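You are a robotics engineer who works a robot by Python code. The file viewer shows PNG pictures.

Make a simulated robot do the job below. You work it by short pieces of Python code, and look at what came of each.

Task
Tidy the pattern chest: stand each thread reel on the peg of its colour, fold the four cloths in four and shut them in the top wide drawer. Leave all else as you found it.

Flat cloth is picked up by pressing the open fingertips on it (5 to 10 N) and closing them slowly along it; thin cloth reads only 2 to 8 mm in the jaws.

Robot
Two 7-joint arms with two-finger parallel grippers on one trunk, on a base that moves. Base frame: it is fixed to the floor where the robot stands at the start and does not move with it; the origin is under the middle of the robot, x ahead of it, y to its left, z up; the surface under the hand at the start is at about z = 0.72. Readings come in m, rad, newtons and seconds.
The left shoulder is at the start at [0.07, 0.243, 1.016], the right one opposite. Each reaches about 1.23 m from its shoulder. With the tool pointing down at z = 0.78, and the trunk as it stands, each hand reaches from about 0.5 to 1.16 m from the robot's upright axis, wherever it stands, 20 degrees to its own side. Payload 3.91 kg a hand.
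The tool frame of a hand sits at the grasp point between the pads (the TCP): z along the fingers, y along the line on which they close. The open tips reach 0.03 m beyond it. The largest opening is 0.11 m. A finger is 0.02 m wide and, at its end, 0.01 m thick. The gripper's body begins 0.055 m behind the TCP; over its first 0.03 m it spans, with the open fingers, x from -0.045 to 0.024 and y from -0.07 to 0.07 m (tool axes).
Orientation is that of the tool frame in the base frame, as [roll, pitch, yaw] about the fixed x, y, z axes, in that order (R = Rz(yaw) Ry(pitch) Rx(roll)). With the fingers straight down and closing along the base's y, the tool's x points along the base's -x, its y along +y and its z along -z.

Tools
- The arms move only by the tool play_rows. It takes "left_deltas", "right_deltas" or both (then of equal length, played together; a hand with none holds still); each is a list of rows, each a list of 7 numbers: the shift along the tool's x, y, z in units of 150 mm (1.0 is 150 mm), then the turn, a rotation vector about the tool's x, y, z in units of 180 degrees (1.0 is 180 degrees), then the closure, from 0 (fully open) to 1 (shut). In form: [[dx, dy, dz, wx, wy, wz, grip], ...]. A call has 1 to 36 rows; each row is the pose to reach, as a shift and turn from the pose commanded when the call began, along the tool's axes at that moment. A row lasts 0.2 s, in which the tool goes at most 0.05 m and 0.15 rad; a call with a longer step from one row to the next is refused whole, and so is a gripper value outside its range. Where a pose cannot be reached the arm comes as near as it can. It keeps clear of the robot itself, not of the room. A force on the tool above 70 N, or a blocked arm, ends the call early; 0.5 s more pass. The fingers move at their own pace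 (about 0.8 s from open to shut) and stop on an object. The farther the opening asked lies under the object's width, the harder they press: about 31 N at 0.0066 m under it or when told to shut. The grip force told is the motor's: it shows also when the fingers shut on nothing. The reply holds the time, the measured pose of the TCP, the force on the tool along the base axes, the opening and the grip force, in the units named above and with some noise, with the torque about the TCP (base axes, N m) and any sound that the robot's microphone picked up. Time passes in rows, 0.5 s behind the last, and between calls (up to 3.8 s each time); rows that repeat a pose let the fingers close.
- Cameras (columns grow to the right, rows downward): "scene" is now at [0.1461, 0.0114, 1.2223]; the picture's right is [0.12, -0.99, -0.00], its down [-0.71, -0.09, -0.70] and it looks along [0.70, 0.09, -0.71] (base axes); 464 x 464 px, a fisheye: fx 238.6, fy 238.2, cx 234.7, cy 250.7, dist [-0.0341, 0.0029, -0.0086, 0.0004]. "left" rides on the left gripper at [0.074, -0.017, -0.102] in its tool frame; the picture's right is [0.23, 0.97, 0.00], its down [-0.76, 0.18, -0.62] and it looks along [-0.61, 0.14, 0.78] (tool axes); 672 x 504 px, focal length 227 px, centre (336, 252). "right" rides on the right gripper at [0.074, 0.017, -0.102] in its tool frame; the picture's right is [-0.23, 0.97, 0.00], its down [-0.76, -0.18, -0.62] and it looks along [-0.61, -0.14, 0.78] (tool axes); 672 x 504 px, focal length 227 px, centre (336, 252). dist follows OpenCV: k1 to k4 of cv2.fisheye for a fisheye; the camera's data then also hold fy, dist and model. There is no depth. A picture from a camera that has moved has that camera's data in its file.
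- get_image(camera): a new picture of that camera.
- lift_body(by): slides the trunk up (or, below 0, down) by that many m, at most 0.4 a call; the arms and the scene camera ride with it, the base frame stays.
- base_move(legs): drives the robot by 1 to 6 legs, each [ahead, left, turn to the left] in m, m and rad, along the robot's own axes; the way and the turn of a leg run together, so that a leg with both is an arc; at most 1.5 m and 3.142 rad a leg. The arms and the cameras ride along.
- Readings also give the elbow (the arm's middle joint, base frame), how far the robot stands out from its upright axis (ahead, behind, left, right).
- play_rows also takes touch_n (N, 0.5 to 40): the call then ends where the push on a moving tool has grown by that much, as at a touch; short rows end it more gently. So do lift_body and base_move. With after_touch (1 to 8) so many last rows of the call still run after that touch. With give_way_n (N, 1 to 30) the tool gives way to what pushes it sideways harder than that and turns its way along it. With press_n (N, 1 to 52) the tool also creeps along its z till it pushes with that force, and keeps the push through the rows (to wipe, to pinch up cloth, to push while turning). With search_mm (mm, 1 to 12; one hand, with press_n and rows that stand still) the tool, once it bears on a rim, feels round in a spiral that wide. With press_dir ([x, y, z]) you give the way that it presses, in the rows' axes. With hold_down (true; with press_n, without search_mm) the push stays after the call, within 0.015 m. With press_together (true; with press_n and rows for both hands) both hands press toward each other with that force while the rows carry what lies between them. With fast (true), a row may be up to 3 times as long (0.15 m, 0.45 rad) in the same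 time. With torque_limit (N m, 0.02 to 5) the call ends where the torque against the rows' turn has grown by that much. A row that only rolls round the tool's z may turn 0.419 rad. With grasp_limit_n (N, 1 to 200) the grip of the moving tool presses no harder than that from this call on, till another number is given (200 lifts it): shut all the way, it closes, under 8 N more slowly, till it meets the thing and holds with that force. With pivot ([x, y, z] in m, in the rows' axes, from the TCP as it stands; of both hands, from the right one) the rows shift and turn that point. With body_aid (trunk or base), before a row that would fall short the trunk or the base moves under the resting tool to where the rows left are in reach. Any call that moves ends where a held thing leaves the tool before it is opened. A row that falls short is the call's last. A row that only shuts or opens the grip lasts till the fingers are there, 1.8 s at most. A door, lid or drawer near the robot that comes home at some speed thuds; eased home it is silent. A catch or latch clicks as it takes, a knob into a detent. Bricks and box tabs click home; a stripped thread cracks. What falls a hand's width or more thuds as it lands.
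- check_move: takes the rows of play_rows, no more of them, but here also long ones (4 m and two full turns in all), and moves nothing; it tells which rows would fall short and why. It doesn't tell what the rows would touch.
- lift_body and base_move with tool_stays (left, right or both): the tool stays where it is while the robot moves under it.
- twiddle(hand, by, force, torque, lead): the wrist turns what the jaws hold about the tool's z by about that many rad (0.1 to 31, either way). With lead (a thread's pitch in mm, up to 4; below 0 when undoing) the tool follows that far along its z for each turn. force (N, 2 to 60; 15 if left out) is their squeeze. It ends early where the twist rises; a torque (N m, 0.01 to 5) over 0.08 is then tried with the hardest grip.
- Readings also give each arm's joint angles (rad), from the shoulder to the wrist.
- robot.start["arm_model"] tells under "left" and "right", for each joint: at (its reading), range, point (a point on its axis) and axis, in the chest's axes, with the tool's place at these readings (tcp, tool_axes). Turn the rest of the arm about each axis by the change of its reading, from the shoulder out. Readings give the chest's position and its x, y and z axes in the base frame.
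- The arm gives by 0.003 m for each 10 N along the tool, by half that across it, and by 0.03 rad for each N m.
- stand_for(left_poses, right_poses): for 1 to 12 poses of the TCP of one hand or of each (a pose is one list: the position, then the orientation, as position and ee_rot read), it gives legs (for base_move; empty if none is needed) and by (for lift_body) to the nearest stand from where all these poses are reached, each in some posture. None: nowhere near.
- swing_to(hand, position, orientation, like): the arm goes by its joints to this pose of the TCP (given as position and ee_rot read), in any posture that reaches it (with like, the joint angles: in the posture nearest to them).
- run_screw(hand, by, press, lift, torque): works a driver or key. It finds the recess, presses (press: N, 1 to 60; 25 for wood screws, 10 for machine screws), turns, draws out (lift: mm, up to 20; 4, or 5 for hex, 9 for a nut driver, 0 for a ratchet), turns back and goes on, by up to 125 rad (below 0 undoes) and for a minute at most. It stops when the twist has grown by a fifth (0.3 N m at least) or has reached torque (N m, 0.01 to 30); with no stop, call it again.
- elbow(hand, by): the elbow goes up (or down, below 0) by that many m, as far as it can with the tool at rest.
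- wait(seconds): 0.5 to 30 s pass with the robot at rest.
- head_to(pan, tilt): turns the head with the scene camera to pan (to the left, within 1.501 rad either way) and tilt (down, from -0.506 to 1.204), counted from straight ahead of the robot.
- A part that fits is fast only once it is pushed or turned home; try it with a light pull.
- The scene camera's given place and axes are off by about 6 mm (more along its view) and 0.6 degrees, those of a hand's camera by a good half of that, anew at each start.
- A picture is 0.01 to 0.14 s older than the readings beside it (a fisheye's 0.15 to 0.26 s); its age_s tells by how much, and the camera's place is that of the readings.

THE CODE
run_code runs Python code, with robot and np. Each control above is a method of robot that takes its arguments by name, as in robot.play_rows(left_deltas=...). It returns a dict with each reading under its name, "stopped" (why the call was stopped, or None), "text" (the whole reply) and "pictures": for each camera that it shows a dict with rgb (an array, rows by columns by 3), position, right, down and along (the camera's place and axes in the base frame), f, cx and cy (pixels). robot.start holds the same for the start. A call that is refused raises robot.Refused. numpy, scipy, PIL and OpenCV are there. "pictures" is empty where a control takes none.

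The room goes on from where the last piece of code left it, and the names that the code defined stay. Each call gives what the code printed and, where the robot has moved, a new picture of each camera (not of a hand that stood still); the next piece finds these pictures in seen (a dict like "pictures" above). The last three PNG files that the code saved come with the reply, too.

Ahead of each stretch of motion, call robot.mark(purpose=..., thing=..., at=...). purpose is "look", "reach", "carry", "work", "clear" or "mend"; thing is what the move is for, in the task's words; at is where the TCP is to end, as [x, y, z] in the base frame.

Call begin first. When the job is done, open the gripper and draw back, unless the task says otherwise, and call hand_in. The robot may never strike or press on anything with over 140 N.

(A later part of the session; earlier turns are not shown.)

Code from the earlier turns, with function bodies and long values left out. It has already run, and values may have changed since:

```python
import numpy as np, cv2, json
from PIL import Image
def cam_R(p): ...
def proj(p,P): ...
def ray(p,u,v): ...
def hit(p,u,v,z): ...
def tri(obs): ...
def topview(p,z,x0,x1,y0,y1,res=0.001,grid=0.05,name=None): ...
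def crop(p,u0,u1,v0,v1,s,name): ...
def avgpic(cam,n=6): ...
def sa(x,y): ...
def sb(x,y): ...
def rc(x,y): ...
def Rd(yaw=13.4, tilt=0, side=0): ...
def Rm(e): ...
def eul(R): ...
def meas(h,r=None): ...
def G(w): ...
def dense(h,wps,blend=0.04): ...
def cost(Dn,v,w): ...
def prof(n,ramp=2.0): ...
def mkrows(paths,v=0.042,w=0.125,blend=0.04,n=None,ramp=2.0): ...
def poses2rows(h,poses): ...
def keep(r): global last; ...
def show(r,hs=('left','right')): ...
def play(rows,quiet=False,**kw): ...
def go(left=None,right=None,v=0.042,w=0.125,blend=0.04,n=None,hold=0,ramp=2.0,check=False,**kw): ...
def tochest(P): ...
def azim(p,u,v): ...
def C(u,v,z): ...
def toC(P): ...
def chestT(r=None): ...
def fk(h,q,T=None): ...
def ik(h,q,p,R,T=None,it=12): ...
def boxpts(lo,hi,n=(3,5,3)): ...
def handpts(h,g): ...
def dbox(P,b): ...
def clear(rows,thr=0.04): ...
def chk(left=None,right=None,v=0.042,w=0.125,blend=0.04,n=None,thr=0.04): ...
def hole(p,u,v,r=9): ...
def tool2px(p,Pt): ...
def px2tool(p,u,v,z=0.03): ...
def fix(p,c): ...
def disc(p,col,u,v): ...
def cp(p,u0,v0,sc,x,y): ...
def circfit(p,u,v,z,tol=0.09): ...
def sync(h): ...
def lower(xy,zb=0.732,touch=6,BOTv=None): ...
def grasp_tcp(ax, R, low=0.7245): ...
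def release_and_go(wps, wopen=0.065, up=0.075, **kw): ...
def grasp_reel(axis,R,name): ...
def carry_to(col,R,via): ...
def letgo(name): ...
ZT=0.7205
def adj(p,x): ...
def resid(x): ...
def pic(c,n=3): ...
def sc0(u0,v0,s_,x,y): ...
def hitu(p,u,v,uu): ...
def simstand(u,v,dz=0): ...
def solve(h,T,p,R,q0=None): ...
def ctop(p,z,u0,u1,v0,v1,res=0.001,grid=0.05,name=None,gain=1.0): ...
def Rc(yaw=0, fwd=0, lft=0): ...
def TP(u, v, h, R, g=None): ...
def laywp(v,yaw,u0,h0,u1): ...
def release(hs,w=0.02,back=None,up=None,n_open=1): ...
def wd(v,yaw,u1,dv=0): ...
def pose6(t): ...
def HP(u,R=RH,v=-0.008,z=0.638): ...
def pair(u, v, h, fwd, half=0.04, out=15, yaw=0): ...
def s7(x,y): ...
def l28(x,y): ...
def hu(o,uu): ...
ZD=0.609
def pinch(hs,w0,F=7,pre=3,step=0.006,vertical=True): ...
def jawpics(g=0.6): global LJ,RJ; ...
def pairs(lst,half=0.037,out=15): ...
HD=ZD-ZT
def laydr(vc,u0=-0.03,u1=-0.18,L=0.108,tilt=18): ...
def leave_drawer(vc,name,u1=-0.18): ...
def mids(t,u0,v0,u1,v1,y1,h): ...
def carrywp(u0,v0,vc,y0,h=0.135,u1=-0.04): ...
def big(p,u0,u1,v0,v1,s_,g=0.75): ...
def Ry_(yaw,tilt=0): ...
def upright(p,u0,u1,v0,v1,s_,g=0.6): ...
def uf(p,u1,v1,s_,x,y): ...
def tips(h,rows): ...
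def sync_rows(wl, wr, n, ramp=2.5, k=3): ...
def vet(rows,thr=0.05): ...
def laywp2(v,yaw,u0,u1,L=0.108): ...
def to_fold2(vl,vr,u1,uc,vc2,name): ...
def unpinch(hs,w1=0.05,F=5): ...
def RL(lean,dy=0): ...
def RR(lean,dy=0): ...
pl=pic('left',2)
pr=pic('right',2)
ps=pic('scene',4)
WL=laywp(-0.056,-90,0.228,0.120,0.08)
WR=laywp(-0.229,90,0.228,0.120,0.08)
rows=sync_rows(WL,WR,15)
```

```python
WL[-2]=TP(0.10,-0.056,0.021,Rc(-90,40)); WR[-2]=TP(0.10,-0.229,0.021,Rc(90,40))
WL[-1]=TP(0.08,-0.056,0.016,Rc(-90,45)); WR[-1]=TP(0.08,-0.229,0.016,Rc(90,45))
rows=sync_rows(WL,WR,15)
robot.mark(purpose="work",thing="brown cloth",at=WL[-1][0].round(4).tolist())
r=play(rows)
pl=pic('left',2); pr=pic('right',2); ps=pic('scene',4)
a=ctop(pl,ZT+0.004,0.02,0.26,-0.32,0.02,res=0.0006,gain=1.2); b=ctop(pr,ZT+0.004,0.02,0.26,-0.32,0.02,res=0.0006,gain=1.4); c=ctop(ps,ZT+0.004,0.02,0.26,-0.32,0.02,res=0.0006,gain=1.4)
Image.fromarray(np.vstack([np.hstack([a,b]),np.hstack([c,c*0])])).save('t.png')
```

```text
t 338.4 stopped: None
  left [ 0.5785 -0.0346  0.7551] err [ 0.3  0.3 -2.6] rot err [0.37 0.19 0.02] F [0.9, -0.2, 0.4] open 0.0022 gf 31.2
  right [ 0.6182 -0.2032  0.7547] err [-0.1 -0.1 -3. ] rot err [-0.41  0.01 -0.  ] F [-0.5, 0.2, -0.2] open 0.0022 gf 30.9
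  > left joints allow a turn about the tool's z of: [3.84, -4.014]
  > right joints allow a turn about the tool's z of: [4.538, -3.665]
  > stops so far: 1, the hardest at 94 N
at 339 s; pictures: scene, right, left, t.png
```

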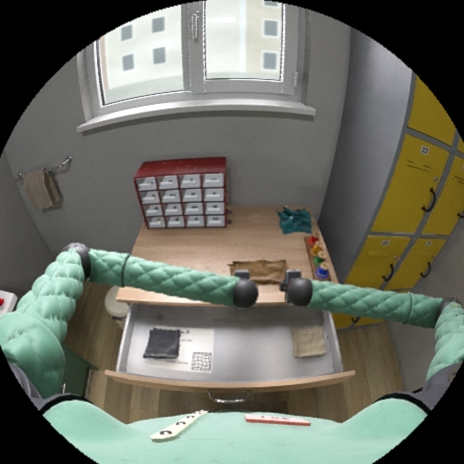

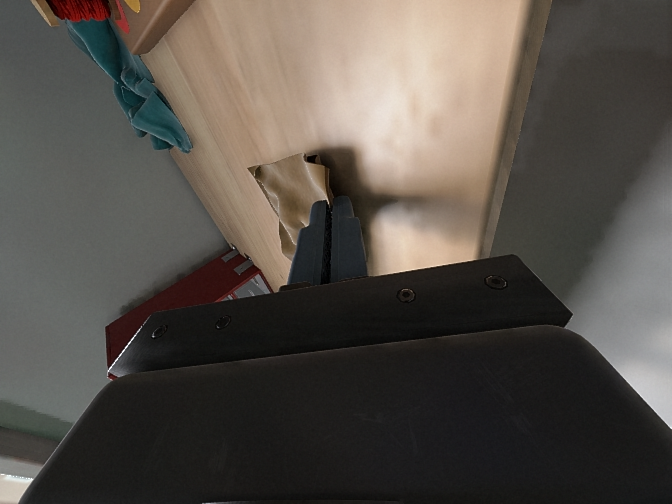

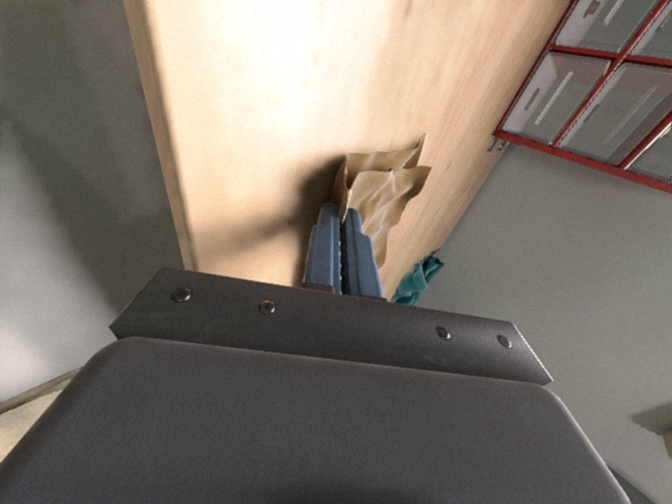

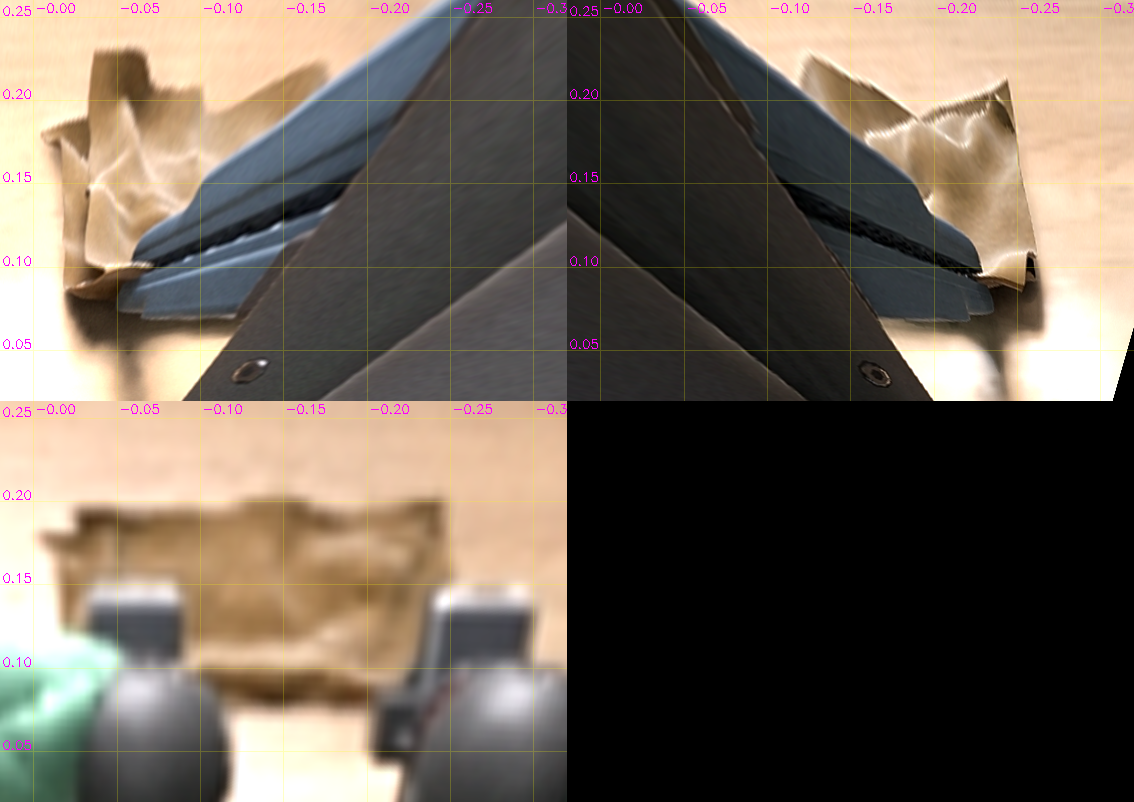

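```python
rows,Pq=to_fold2(-0.056,-0.229,0.08,0.125,-0.135,"brown cloth")
```

```text
every row is in reach
   left end q [ 1.3   0.2  -1.69  1.29  1.6  -1.46 -2.05] elbow [0.43  0.283 1.115]
   right end q [ 0.69  0.64 -1.04  1.99  0.68 -1.64  1.07] elbow [ 0.418 -0.594  0.921]
  close: {('left', 'fing', 'chest'): (0.001, 0), ('right', 'fing', 'chest'): (0.0, 0)}
at 340 s; pictures: scene, right, left
```

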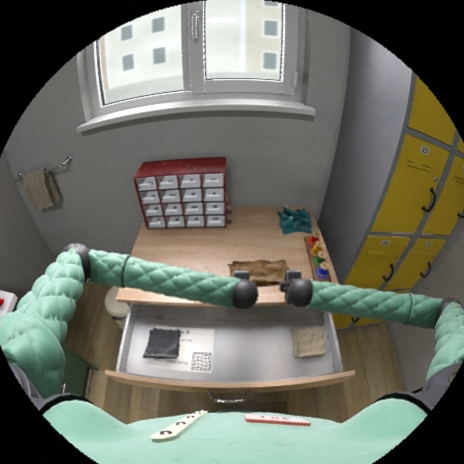

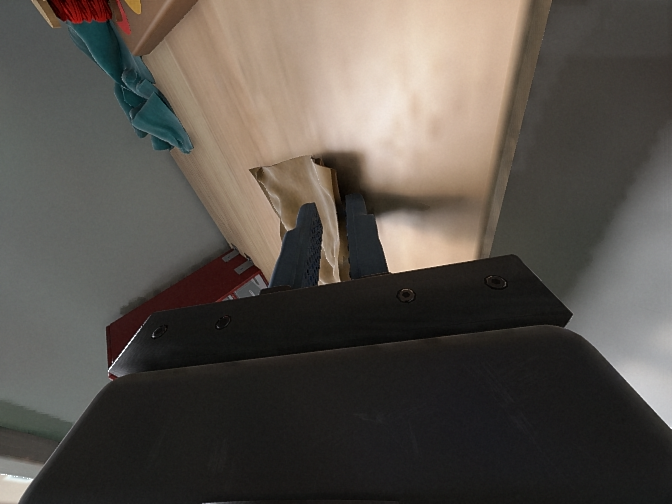

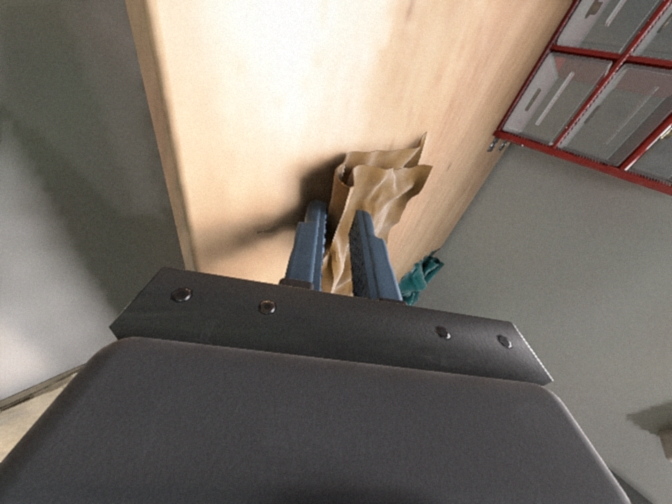

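```python
r=play(rows)
pl=pic('left',3); pr=pic('right',3)
a=ctop(pl,ZT+0.005,0.0,0.25,-0.30,0.02,res=0.0005,gain=1.2); b=ctop(pr,ZT+0.005,0.0,0.25,-0.30,0.02,res=0.0005,gain=1.5)
Image.fromarray(np.hstack([a,b])).save('t.png')
```

```text
t 345.3 stopped: None
  left [ 0.7124 -0.0828  0.8089] err [ 0.2  1.3 -0.6] rot err [-0.02  0.18  0.29] F [-0.2, -0.7, 0.9] open 0.0488 gf 0.1
  right [ 0.6098 -0.1088  0.81  ] err [ 0.2 -0.2  0.5] rot err [-0.03  0.22 -0.01] F [-0.5, -0.5, -0.2] open 0.0502 gf 0.2
  > left joints allow a turn about the tool's z of: [0.873, -5.061]
  > right joints allow a turn about the tool's z of: [2.793, -4.712]
  > stops so far: 1, the hardest at 94 N
at 345 s; pictures: scene, right, left, t.png
```

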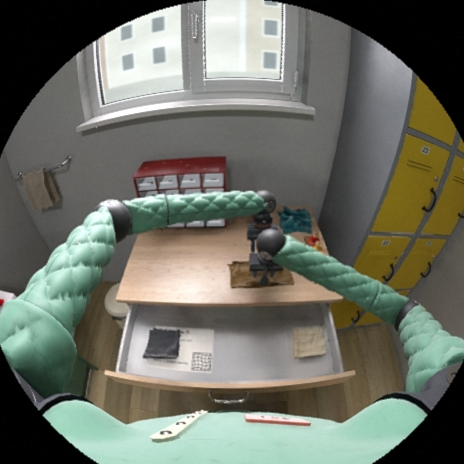

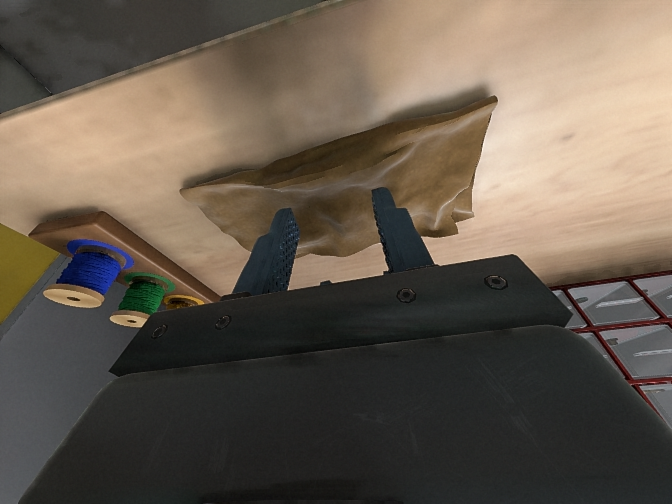

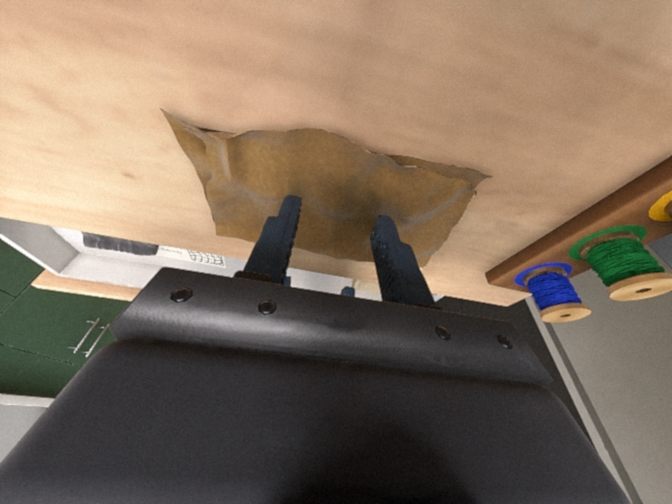

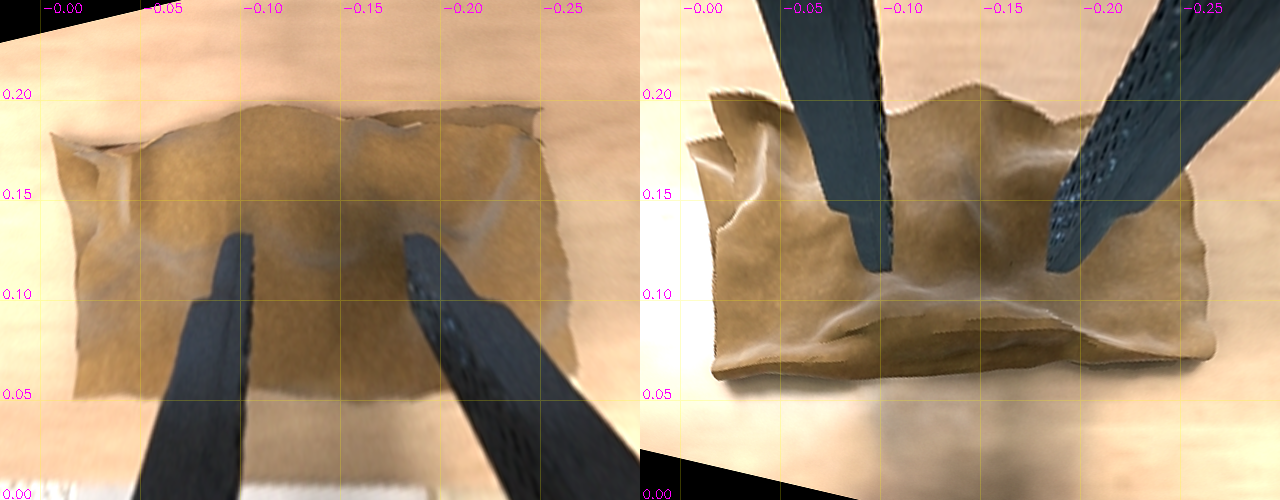

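```python
for h in('left','right'): sync(h)
uc,v0=0.123,-0.137
Pq=pair(uc,v0,0.011,0,0.037,15,-86)
chk(left=[Pq['left']],right=[Pq['right']],v=0.02,thr=0.02)
robot.mark(purpose="reach",thing="brown cloth",at=Pq['left'][0].round(4).tolist())
r=go(left=[Pq['left']],right=[Pq['right']],v=0.02)
robot.mark(purpose="work",thing="brown cloth",at=Pq['left'][0].round(4).tolist())
r=pinch(['left','right'],0.05,F=8)
jawpics()
```

```text
5 rows: every row is in reach
   left end q [ 1.24  0.2  -1.69  1.28  1.56 -1.41 -1.99] elbow [0.423 0.282 1.085]
   right end q [ 0.66  0.64 -1.08  1.93  0.66 -1.54  0.99] elbow [ 0.409 -0.6    0.914]
  close: {('left', 'fing', 'chest'): (0.008, 4), ('right', 'fing', 'chest'): (0.008, 4)}
t 347.4 stopped: None
  left [ 0.7025 -0.0858  0.7609] err [ 0.4 -0.4  0.4] rot err [-0.21  0.01 -0.33] F [-0.2, -0.7, 0.5] open 0.0488 gf 0.1
  right [ 0.6163 -0.1129  0.76  ] err [-0.4 -0.7 -0.5] rot err [ 0.19  0.05 -0.24] F [-0.3, -0.6, -0.2] open 0.0502 gf 0.1
  > left joints allow a turn about the tool's z of: [0.873, -4.887]
  > right joints allow a turn about the tool's z of: [2.967, -4.712]
  > stops so far: 1, the hardest at 94 N
t 356.1 stopped: None
  left [ 0.7022 -0.0859  0.7532] err [0. 0. 0.] rot err [ 0.05 -0.09 -0.22] F [-2.6, -0.4, 10.2] open 0.003 gf 31.1
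  right [ 0.6156 -0.1114  0.7539] err [0. 0. 0.] rot err [-0.1  -0.34  0.06] F [0.7, 0.2, 7.4] open 0.0059 gf 6.3
  > left joints allow a turn about the tool's z of: [0.873, -5.061]
  > right joints allow a turn about the tool's z of: [2.967, -4.712]
  > stops so far: 1, the hardest at 94 N
at 356 s; pictures: scene, right, left, jaws.png
```

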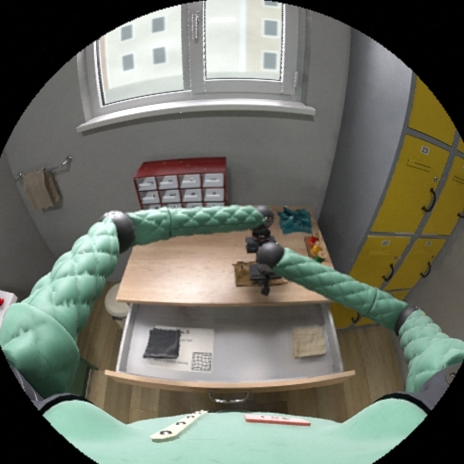

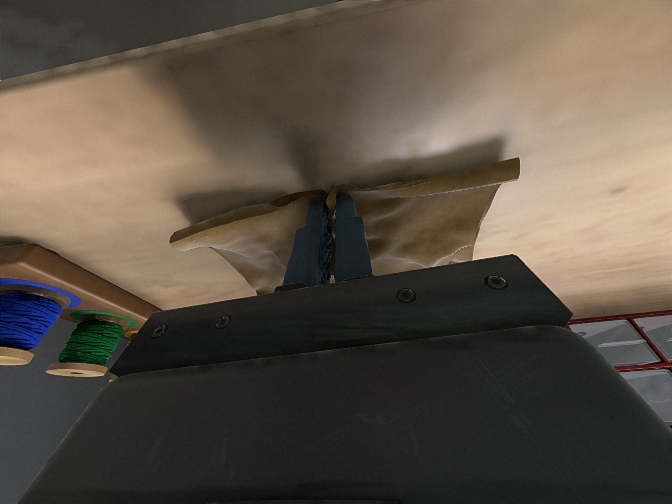

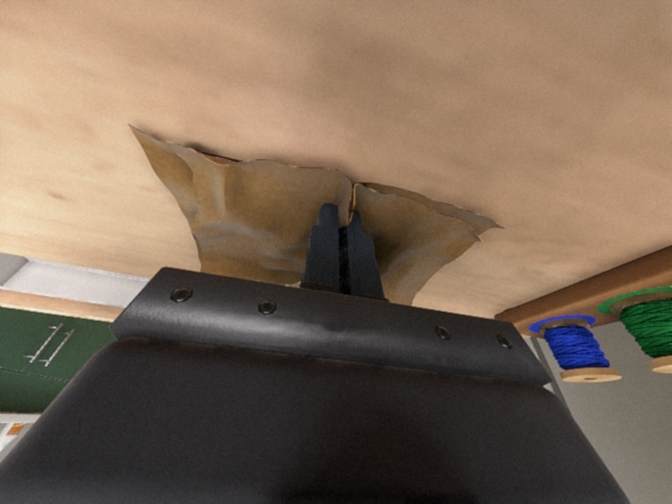

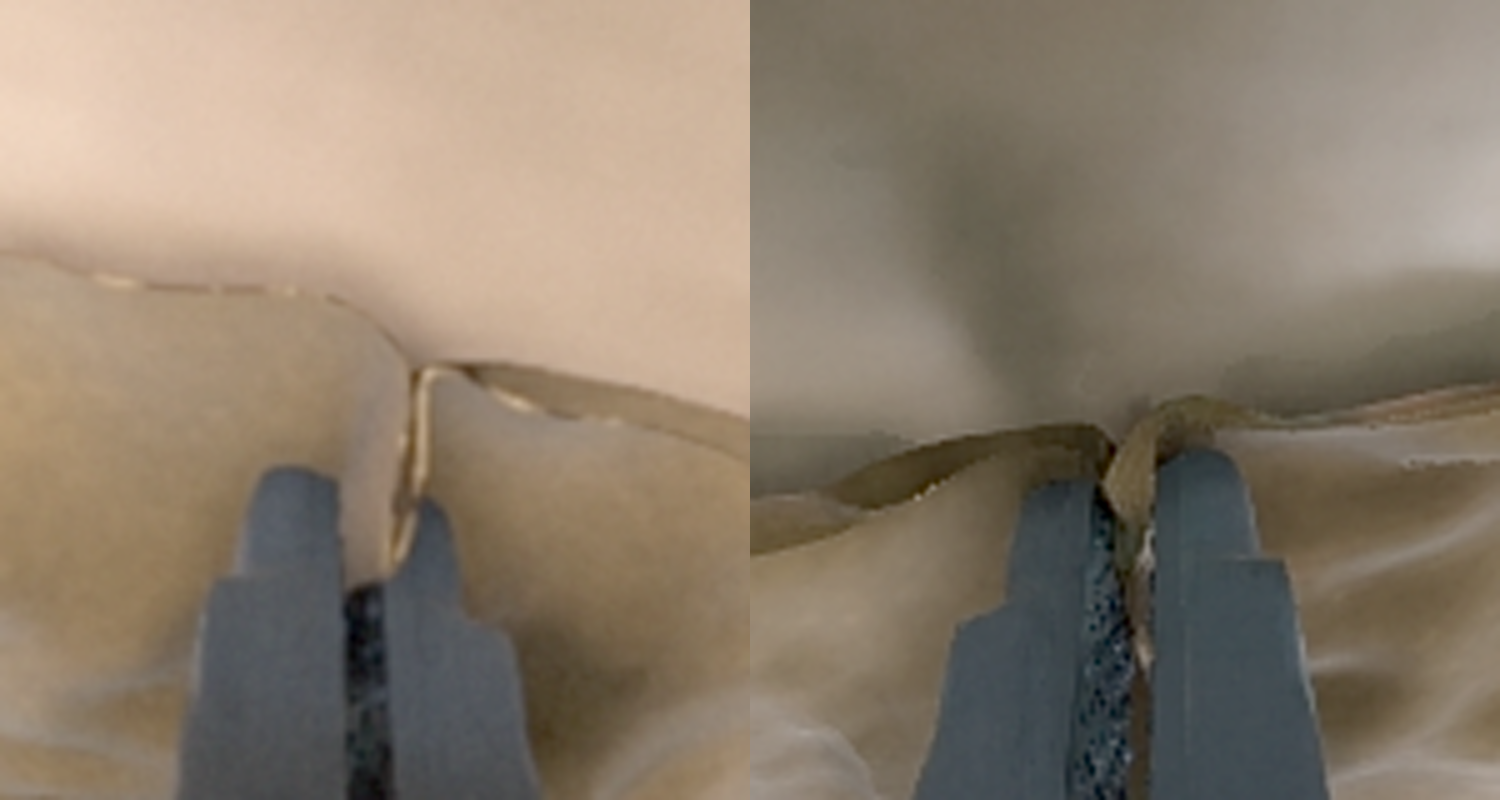

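```python
pl=pic('left',4); pr=pic('right',3)
a=ctop(pl,ZT+0.003,0.10,0.23,-0.28,0.02,res=0.00025,grid=0.02,gain=1.3)
Image.fromarray(a).save('t.png')
Image.fromarray(big(pl,290,410,150,240,10,0.7)).save('s.png')
```

```text
at 356 s; pictures: t.png, s.png
```

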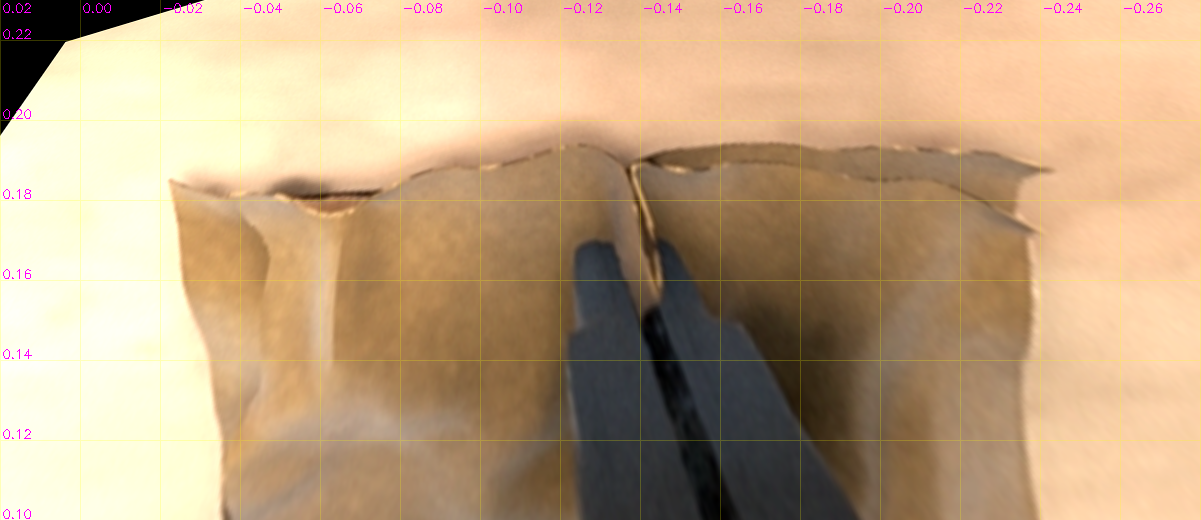

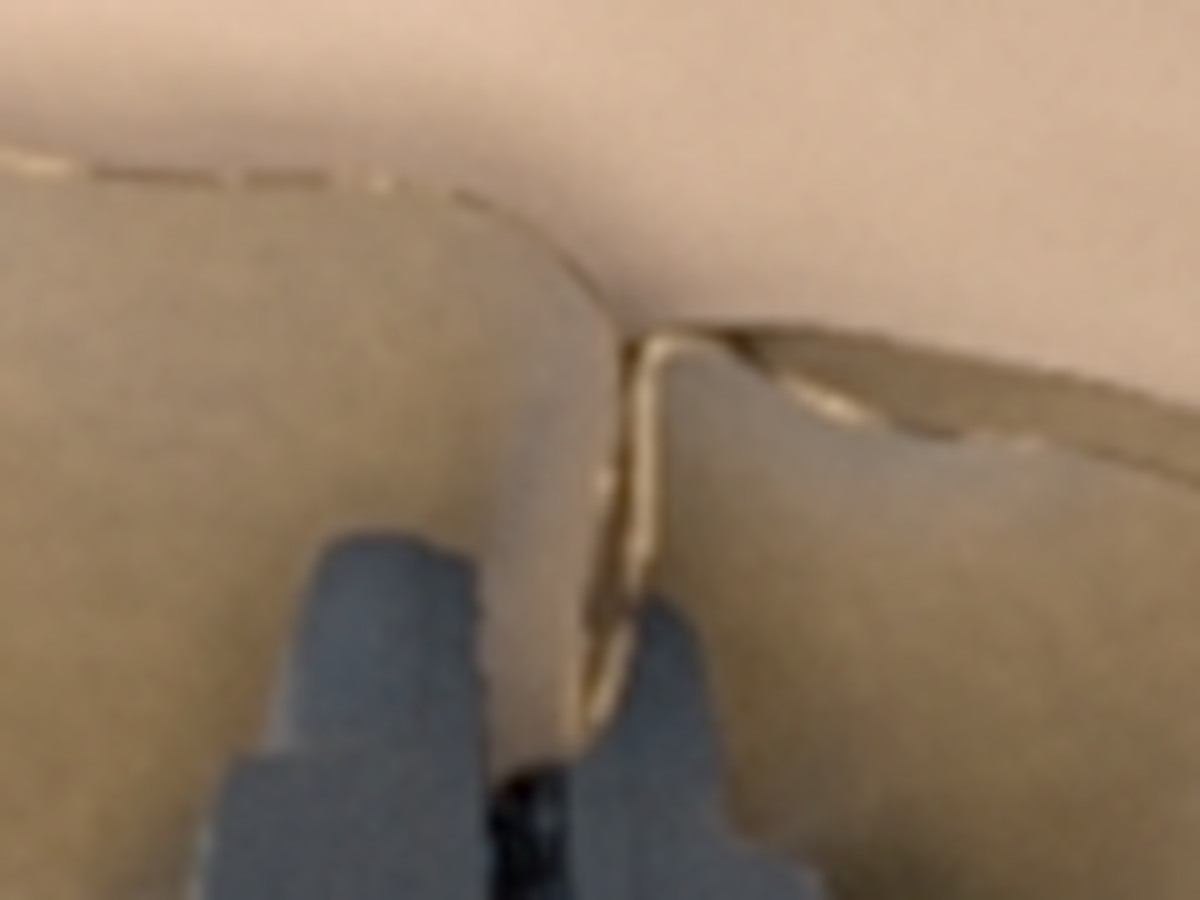

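```python
for h in('left','right'): sync(h)
W=pairs([(uc,v0,0.135,0,-86)])
robot.mark(purpose="work",thing="brown cloth",at=W['left'][0][0].round(4).tolist())
r=go(**W,v=0.018)
pl=pic('left',1); pr=pic('right',1); ps=pic('scene',3)
Image.fromarray(np.hstack([big(pl,260,440,100,250,4),big(pr,240,420,100,250,4)])).save('t.png')
Image.fromarray(big(ps,215,325,210,300,8)).save('s.png')
```

```text
t 358.6 stopped: None
  left [ 0.7018 -0.0853  0.8815] err [-0.3  0.1 -3. ] rot err [ 0.01 -0.11 -0.09] F [-0.7, -0.4, 0.4] open 0.003 gf 30.7
  right [ 0.6182 -0.1136  0.8818] err [ 1.5 -1.4 -2.7] rot err [ 0.28  0.32 -0.02] F [0.3, -0.3, -0.8] open 0.0051 gf 3.9
  > left joints allow a turn about the tool's z of: [1.047, -4.887]
  > right joints allow a turn about the tool's z of: [2.443, -4.363]
  > stops so far: 1, the hardest at 94 N
at 359 s; pictures: scene, right, left, t.png, s.png
```

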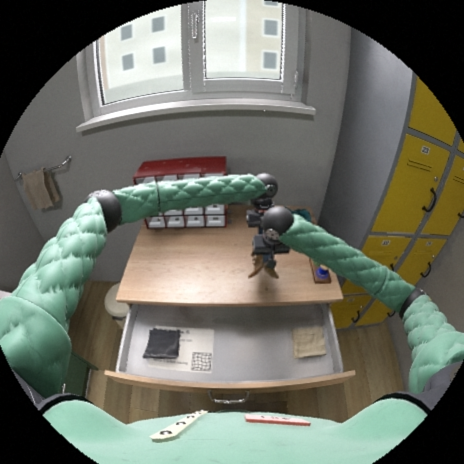

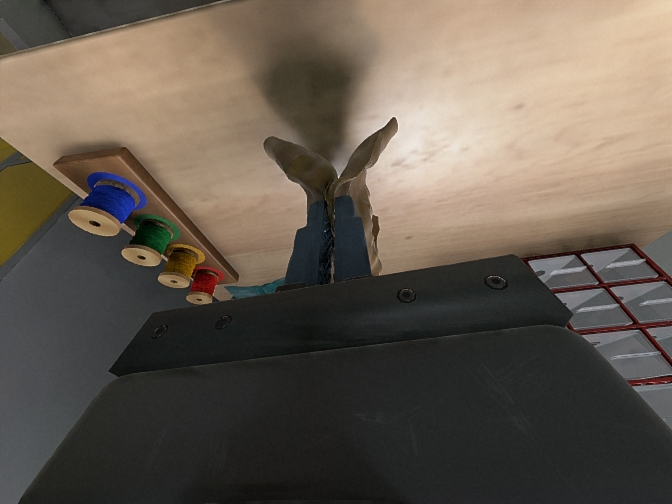

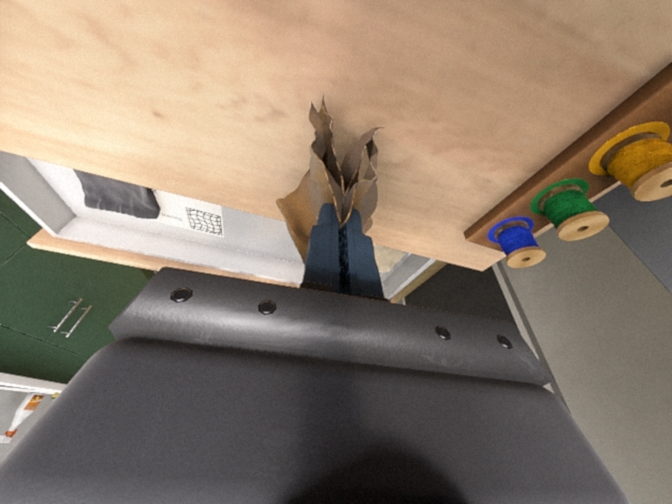

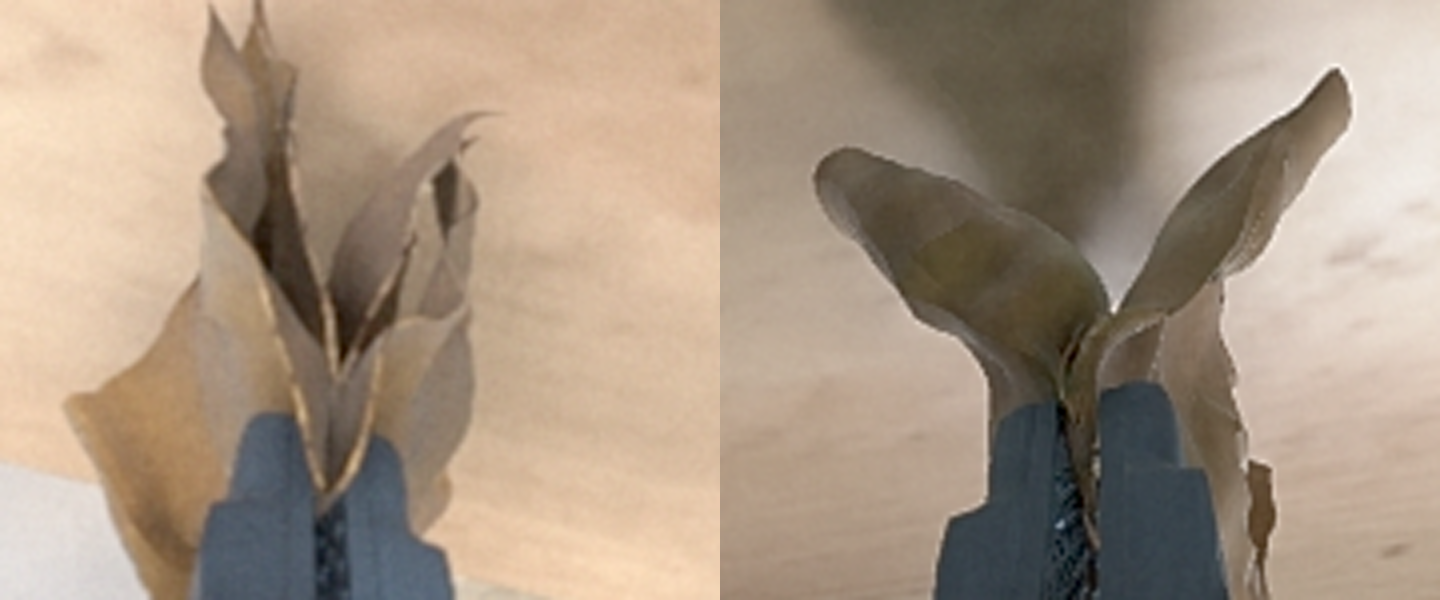

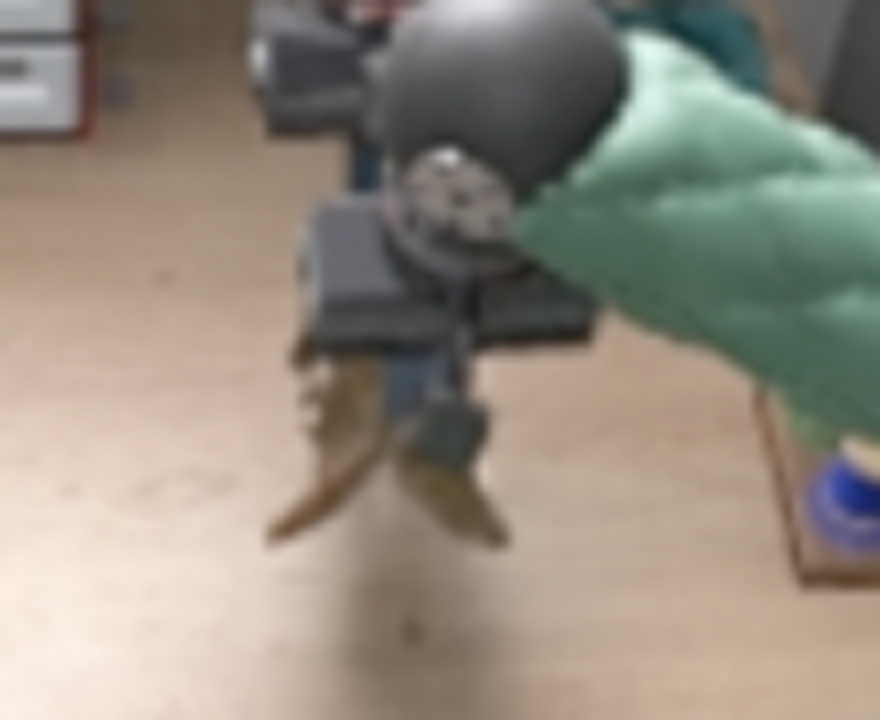

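```python
vc=-0.178
W=pairs(carrywp(uc,v0,vc,-86)+[(-0.05,vc,0.11,0,0)])
chk(**W,w=0.11,blend=0.02,thr=0.03)
```

```text
17 rows: every row is in reach
   left end q [ 1.21  0.44 -1.64  2.05  1.16 -1.26  0.06] elbow [0.358 0.397 1.08 ]
   right end q [ 0.76  1.01 -1.13  2.23  1.2  -1.37 -0.46] elbow [ 0.383 -0.751  1.041]
  close: {}
at 359 s; pictures: scene
```

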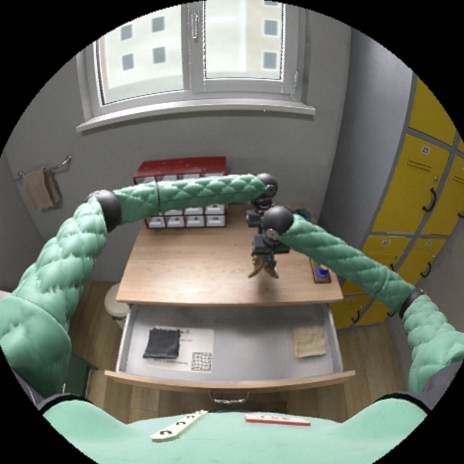

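```python
robot.mark(purpose="carry",thing="brown cloth",at=pair(-0.18,vc,HD+0.015,18,0.037,15,0)['left'][0].round(4).tolist())
r=go(**W,w=0.11,blend=0.02,ramp=3)
pl=pic('left',1); pr=pic('right',1); ps=pic('scene',3)
Image.fromarray(np.hstack([big(pl,250,430,90,250,4),big(pr,240,420,90,250,4)])).save('t.png')
```

```text
t 363.0 stopped: None
  left [ 0.4897 -0.1351  0.8563] err [-0.5  0.1 -3.2] rot err [-0.41 -0.07 -0.22] F [0.1, -1.1, 0.6] open 0.003 gf 31.3
  right [ 0.512  -0.2235  0.8568] err [ 1.  -1.2 -2.7] rot err [ 0.38  0.18 -0.1 ] F [-0.6, 0.3, -0.3] open 0.0032 gf 31.2
  > left joints allow a turn about the tool's z of: [3.491, -3.491]
  > right joints allow a turn about the tool's z of: [3.84, -2.618]
  > stops so far: 1, the hardest at 94 N
at 364 s; pictures: scene, right, left, t.png
```

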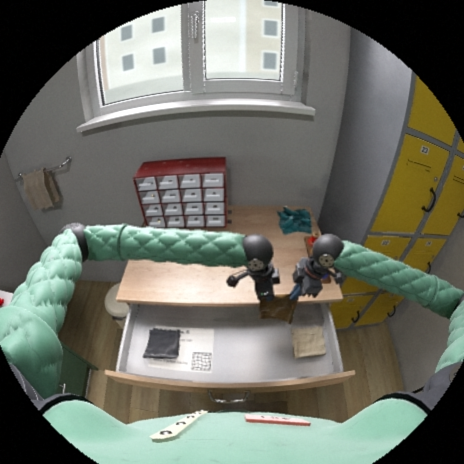

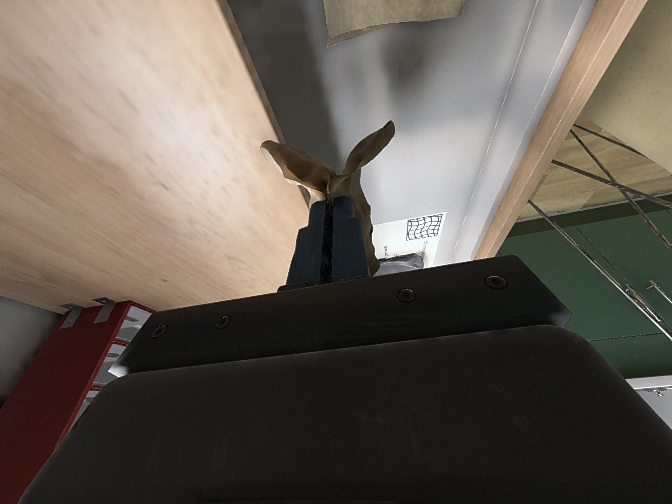

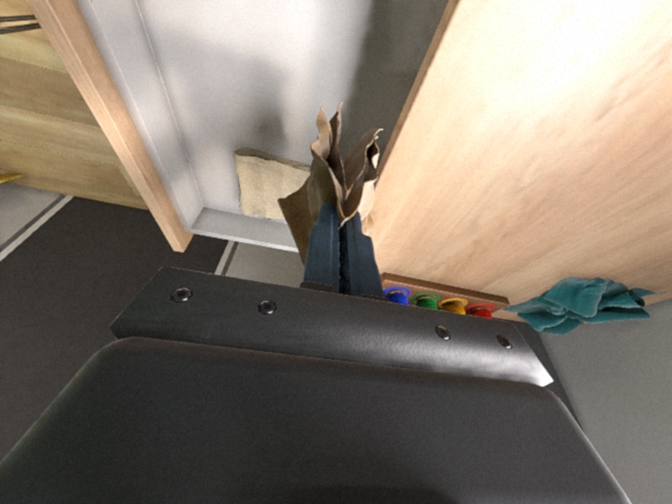

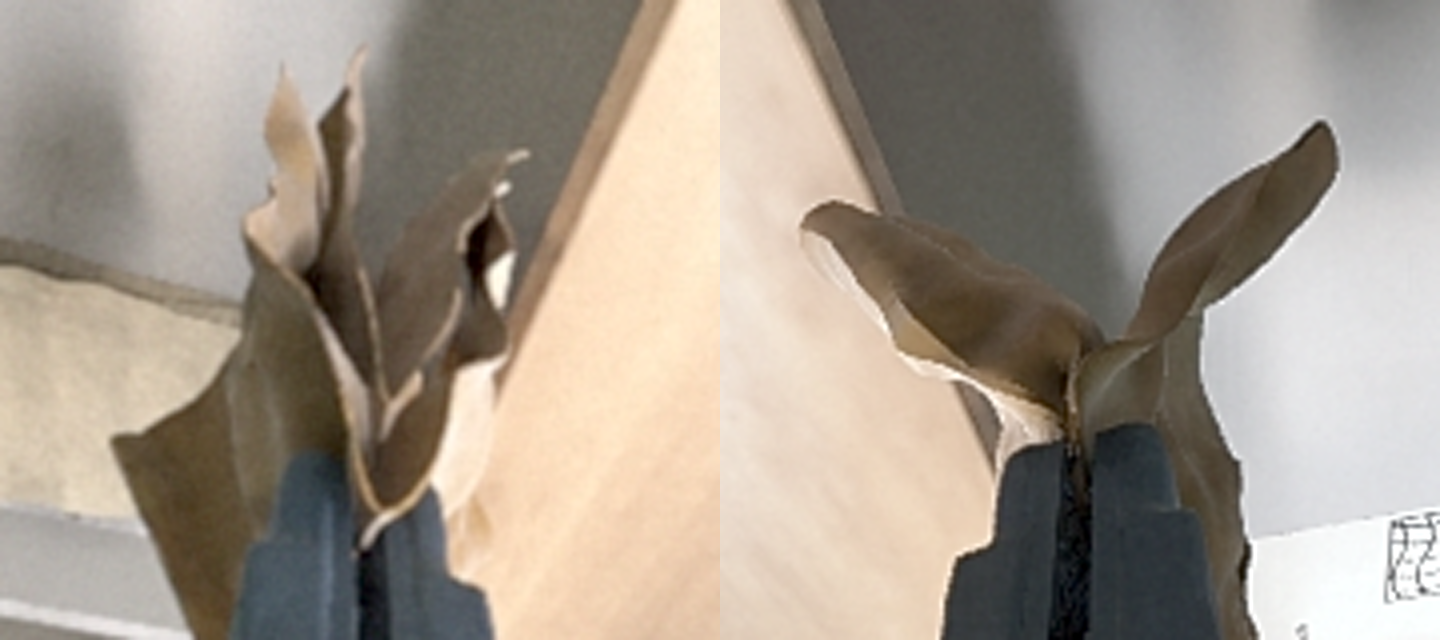

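```python
X,e=tri([(pl,250+112/4,90+437/4),(pr,240+(1322-720)/4,90+122/4)]); print('near crease corner',toC(X).round(3),e)
X,e=tri([(pl,250+478/4,90+520/4),(pr,240+(805-720)/4,90+222/4)]); print('far crease corner',toC(X).round(3),e)
def laydr2(vc,u1=-0.185):
    return [(-0.06,vc,HD+0.175,8,0),(-0.055,vc,HD+0.13,24,0),(-0.062,vc,HD+0.102,32,0),(-0.112,vc,HD+0.064,29,0),(u1+0.025,vc,HD+0.026,22,0),(u1,vc,HD+0.015,19,0)]
Wd=pairs(laydr2(vc))
rows=sync_rows(Wd['left'],Wd['right'],20); vet(rows,0.03)
print(max(np.linalg.norm(np.diff(np.vstack([np.zeros(7),q]),axis=0)[:,3:6],axis=1).max()*np.pi for q in rows.values()))
```

```text
near crease corner [-0.106 -0.219  0.739] [[1.4, 0.1], [1.9, -0.3]]
far crease corner [ 0.006 -0.226  0.736] [[2.3, 1.1], [3.3, -1.4]]
every row is in reach
   left end q [ 0.91  0.39 -1.93  2.07  0.32 -1.26  0.36] elbow [0.29  0.353 0.936]
   right end q [ 0.32  1.04 -1.29  2.25  0.31 -0.98 -0.26] elbow [ 0.261 -0.791  0.976]
  close: {('left', 'body', 'dfront'): (0.009, 19), ('left', 'body', 'dinner'): (0.011, 19), ('left', 'fing', 'dfloor'): (0.009, 19), ('right', 'body', 'dfront'): (0.009, 19), ('right', 'body', 'dinner'): (0.011, 19), ('right', 'fing', 'dfloor'): (0.009, 19)}
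  tip spacing [0.074 0.074 0.074 0.074 0.074 0.074 0.074 0.074 0.074 0.074 0.074 0.074
 0.074 0.074 0.074 0.074 0.074 0.074 0.074 0.074]
0.07612876303196217
at 364 s; pictures: scene
```

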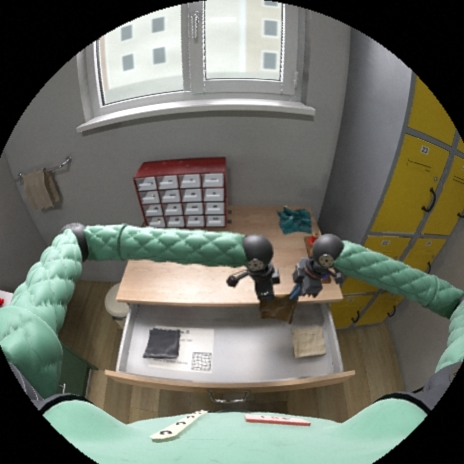

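```python
def laydr2(vc,u1=-0.18):
    return [(-0.07,vc,HD+0.185,3,0),(-0.07,vc,HD+0.138,18,0),(-0.06,vc,HD+0.113,36,0),(-0.072,vc,HD+0.092,38,0),(-0.115,vc,HD+0.06,31,0),(u1+0.022,vc,HD+0.026,22,0),(u1,vc,HD+0.015,18,0)]
Wd=pairs(laydr2(vc))
rows=sync_rows(Wd['left'],Wd['right'],20); vet(rows,0.03)
print(max(np.linalg.norm(np.diff(np.vstack([np.zeros(7),q]),axis=0)[:,3:6],axis=1).max()*np.pi for q in rows.values()))
r=play(rows)
pl=pic('left',1); pr=pic('right',1); ps=pic('scene',3)
Image.fromarray(np.hstack([big(pl,260,460,100,260,3.5),big(pr,210,410,100,260,3.5)])).save('t.png')
```

```text
every row is in reach
   left end q [ 0.92  0.39 -1.93  2.06  0.35 -1.25  0.35] elbow [0.294 0.355 0.941]
   right end q [ 0.34  1.04 -1.29  2.25  0.35 -0.99 -0.27] elbow [ 0.266 -0.788  0.976]
  close: {('left', 'body', 'dfront'): (0.015, 19), ('left', 'body', 'dinner'): (0.015, 19), ('left', 'fing', 'dfloor'): (0.009, 19), ('right', 'body', 'dfront'): (0.015, 19), ('right', 'body', 'dinner'): (0.015, 19), ('right', 'fing', 'dfloor'): (0.009, 19)}
  tip spacing [0.074 0.074 0.074 0.074 0.074 0.074 0.074 0.074 0.074 0.074 0.074 0.074
 0.074 0.074 0.074 0.074 0.074 0.074 0.074 0.074]
0.07884349487828167
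t 368.0 stopped: None
  left [ 0.3544 -0.1681  0.6482] err [-0.7 -0.7 -3.4] rot err [-0.21 -0.26 -0.  ] F [0.0, -0.2, 2.6] open 0.003 gf 31.1
  right [ 0.3758 -0.2554  0.6494] err [-0.  -0.9 -2.2] rot err [ 0.42  0.25 -0.01] F [0.8, 0.1, 2.5] open 0.0032 gf 31.2
  > left joints allow a turn about the tool's z of: [4.189, -4.014]
  > right joints allow a turn about the tool's z of: [4.538, -3.491]
  > stops so far: 1, the hardest at 94 N
at 368 s; pictures: scene, right, left, t.png
```

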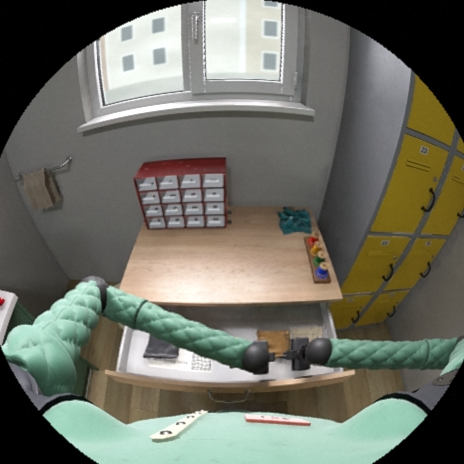

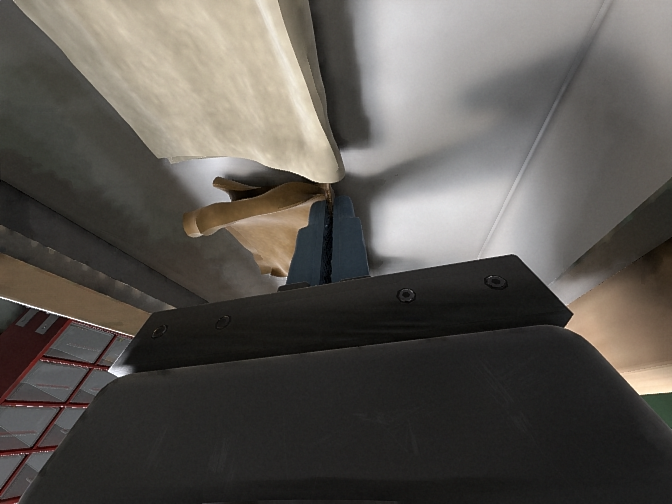

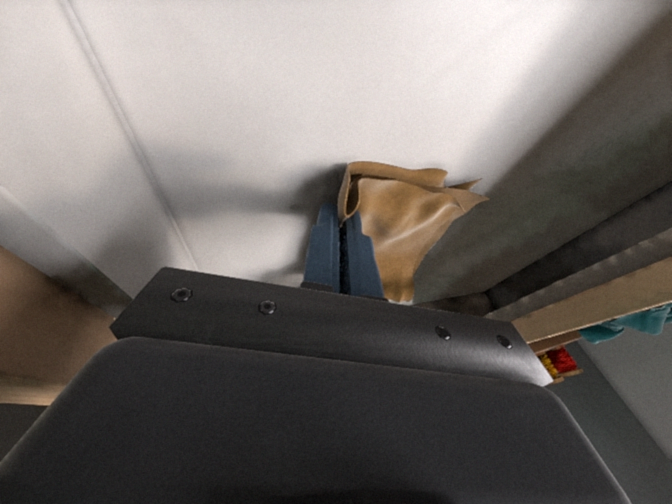

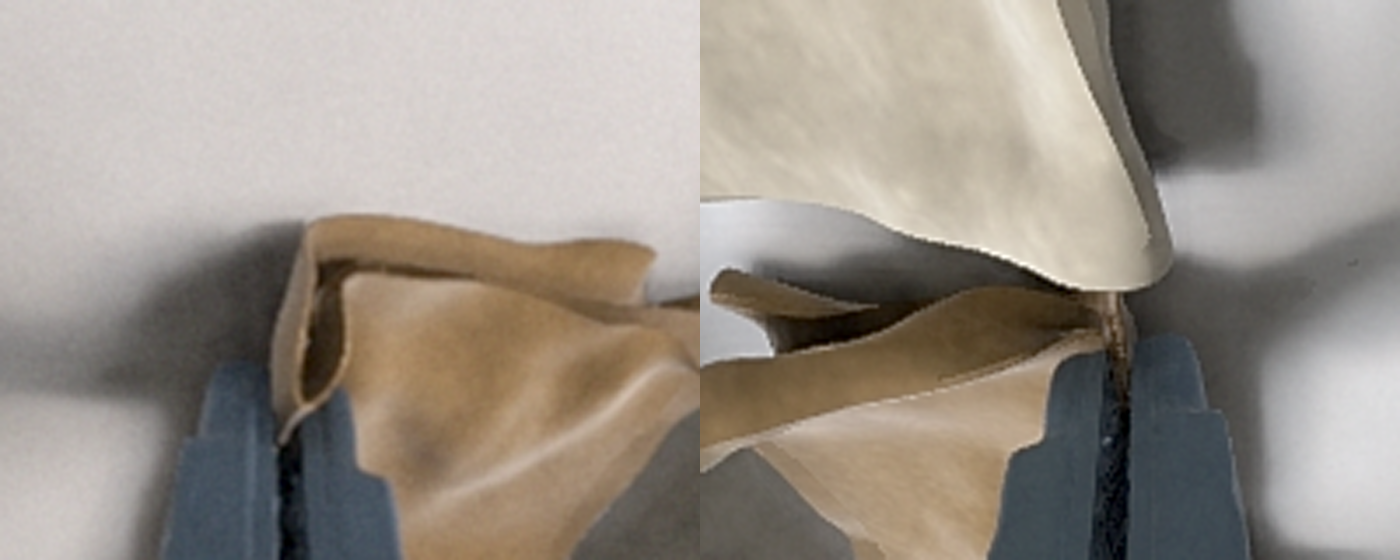

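```python
pl=pic('left',3); pr=pic('right',3); ps=pic('scene',4)
a=ctop(pl,ZD+0.004,-0.22,-0.01,-0.29,-0.07,res=0.0005,gain=1.2,grid=0.02); b=ctop(pr,ZD+0.004,-0.22,-0.01,-0.29,-0.07,res=0.0005,gain=1.5,grid=0.02); c=ctop(ps,ZD+0.008,-0.22,-0.01,-0.29,-0.07,res=0.0005,gain=1.4,grid=0.02)
Image.fromarray(np.hstack([a,b,c])).save('t.png')
Image.fromarray(np.vstack([big(pl,330,510,145,235,6),big(pr,170,350,160,250,6)])).save('s.png')
```

```text
at 368 s; pictures: t.png, s.png
```

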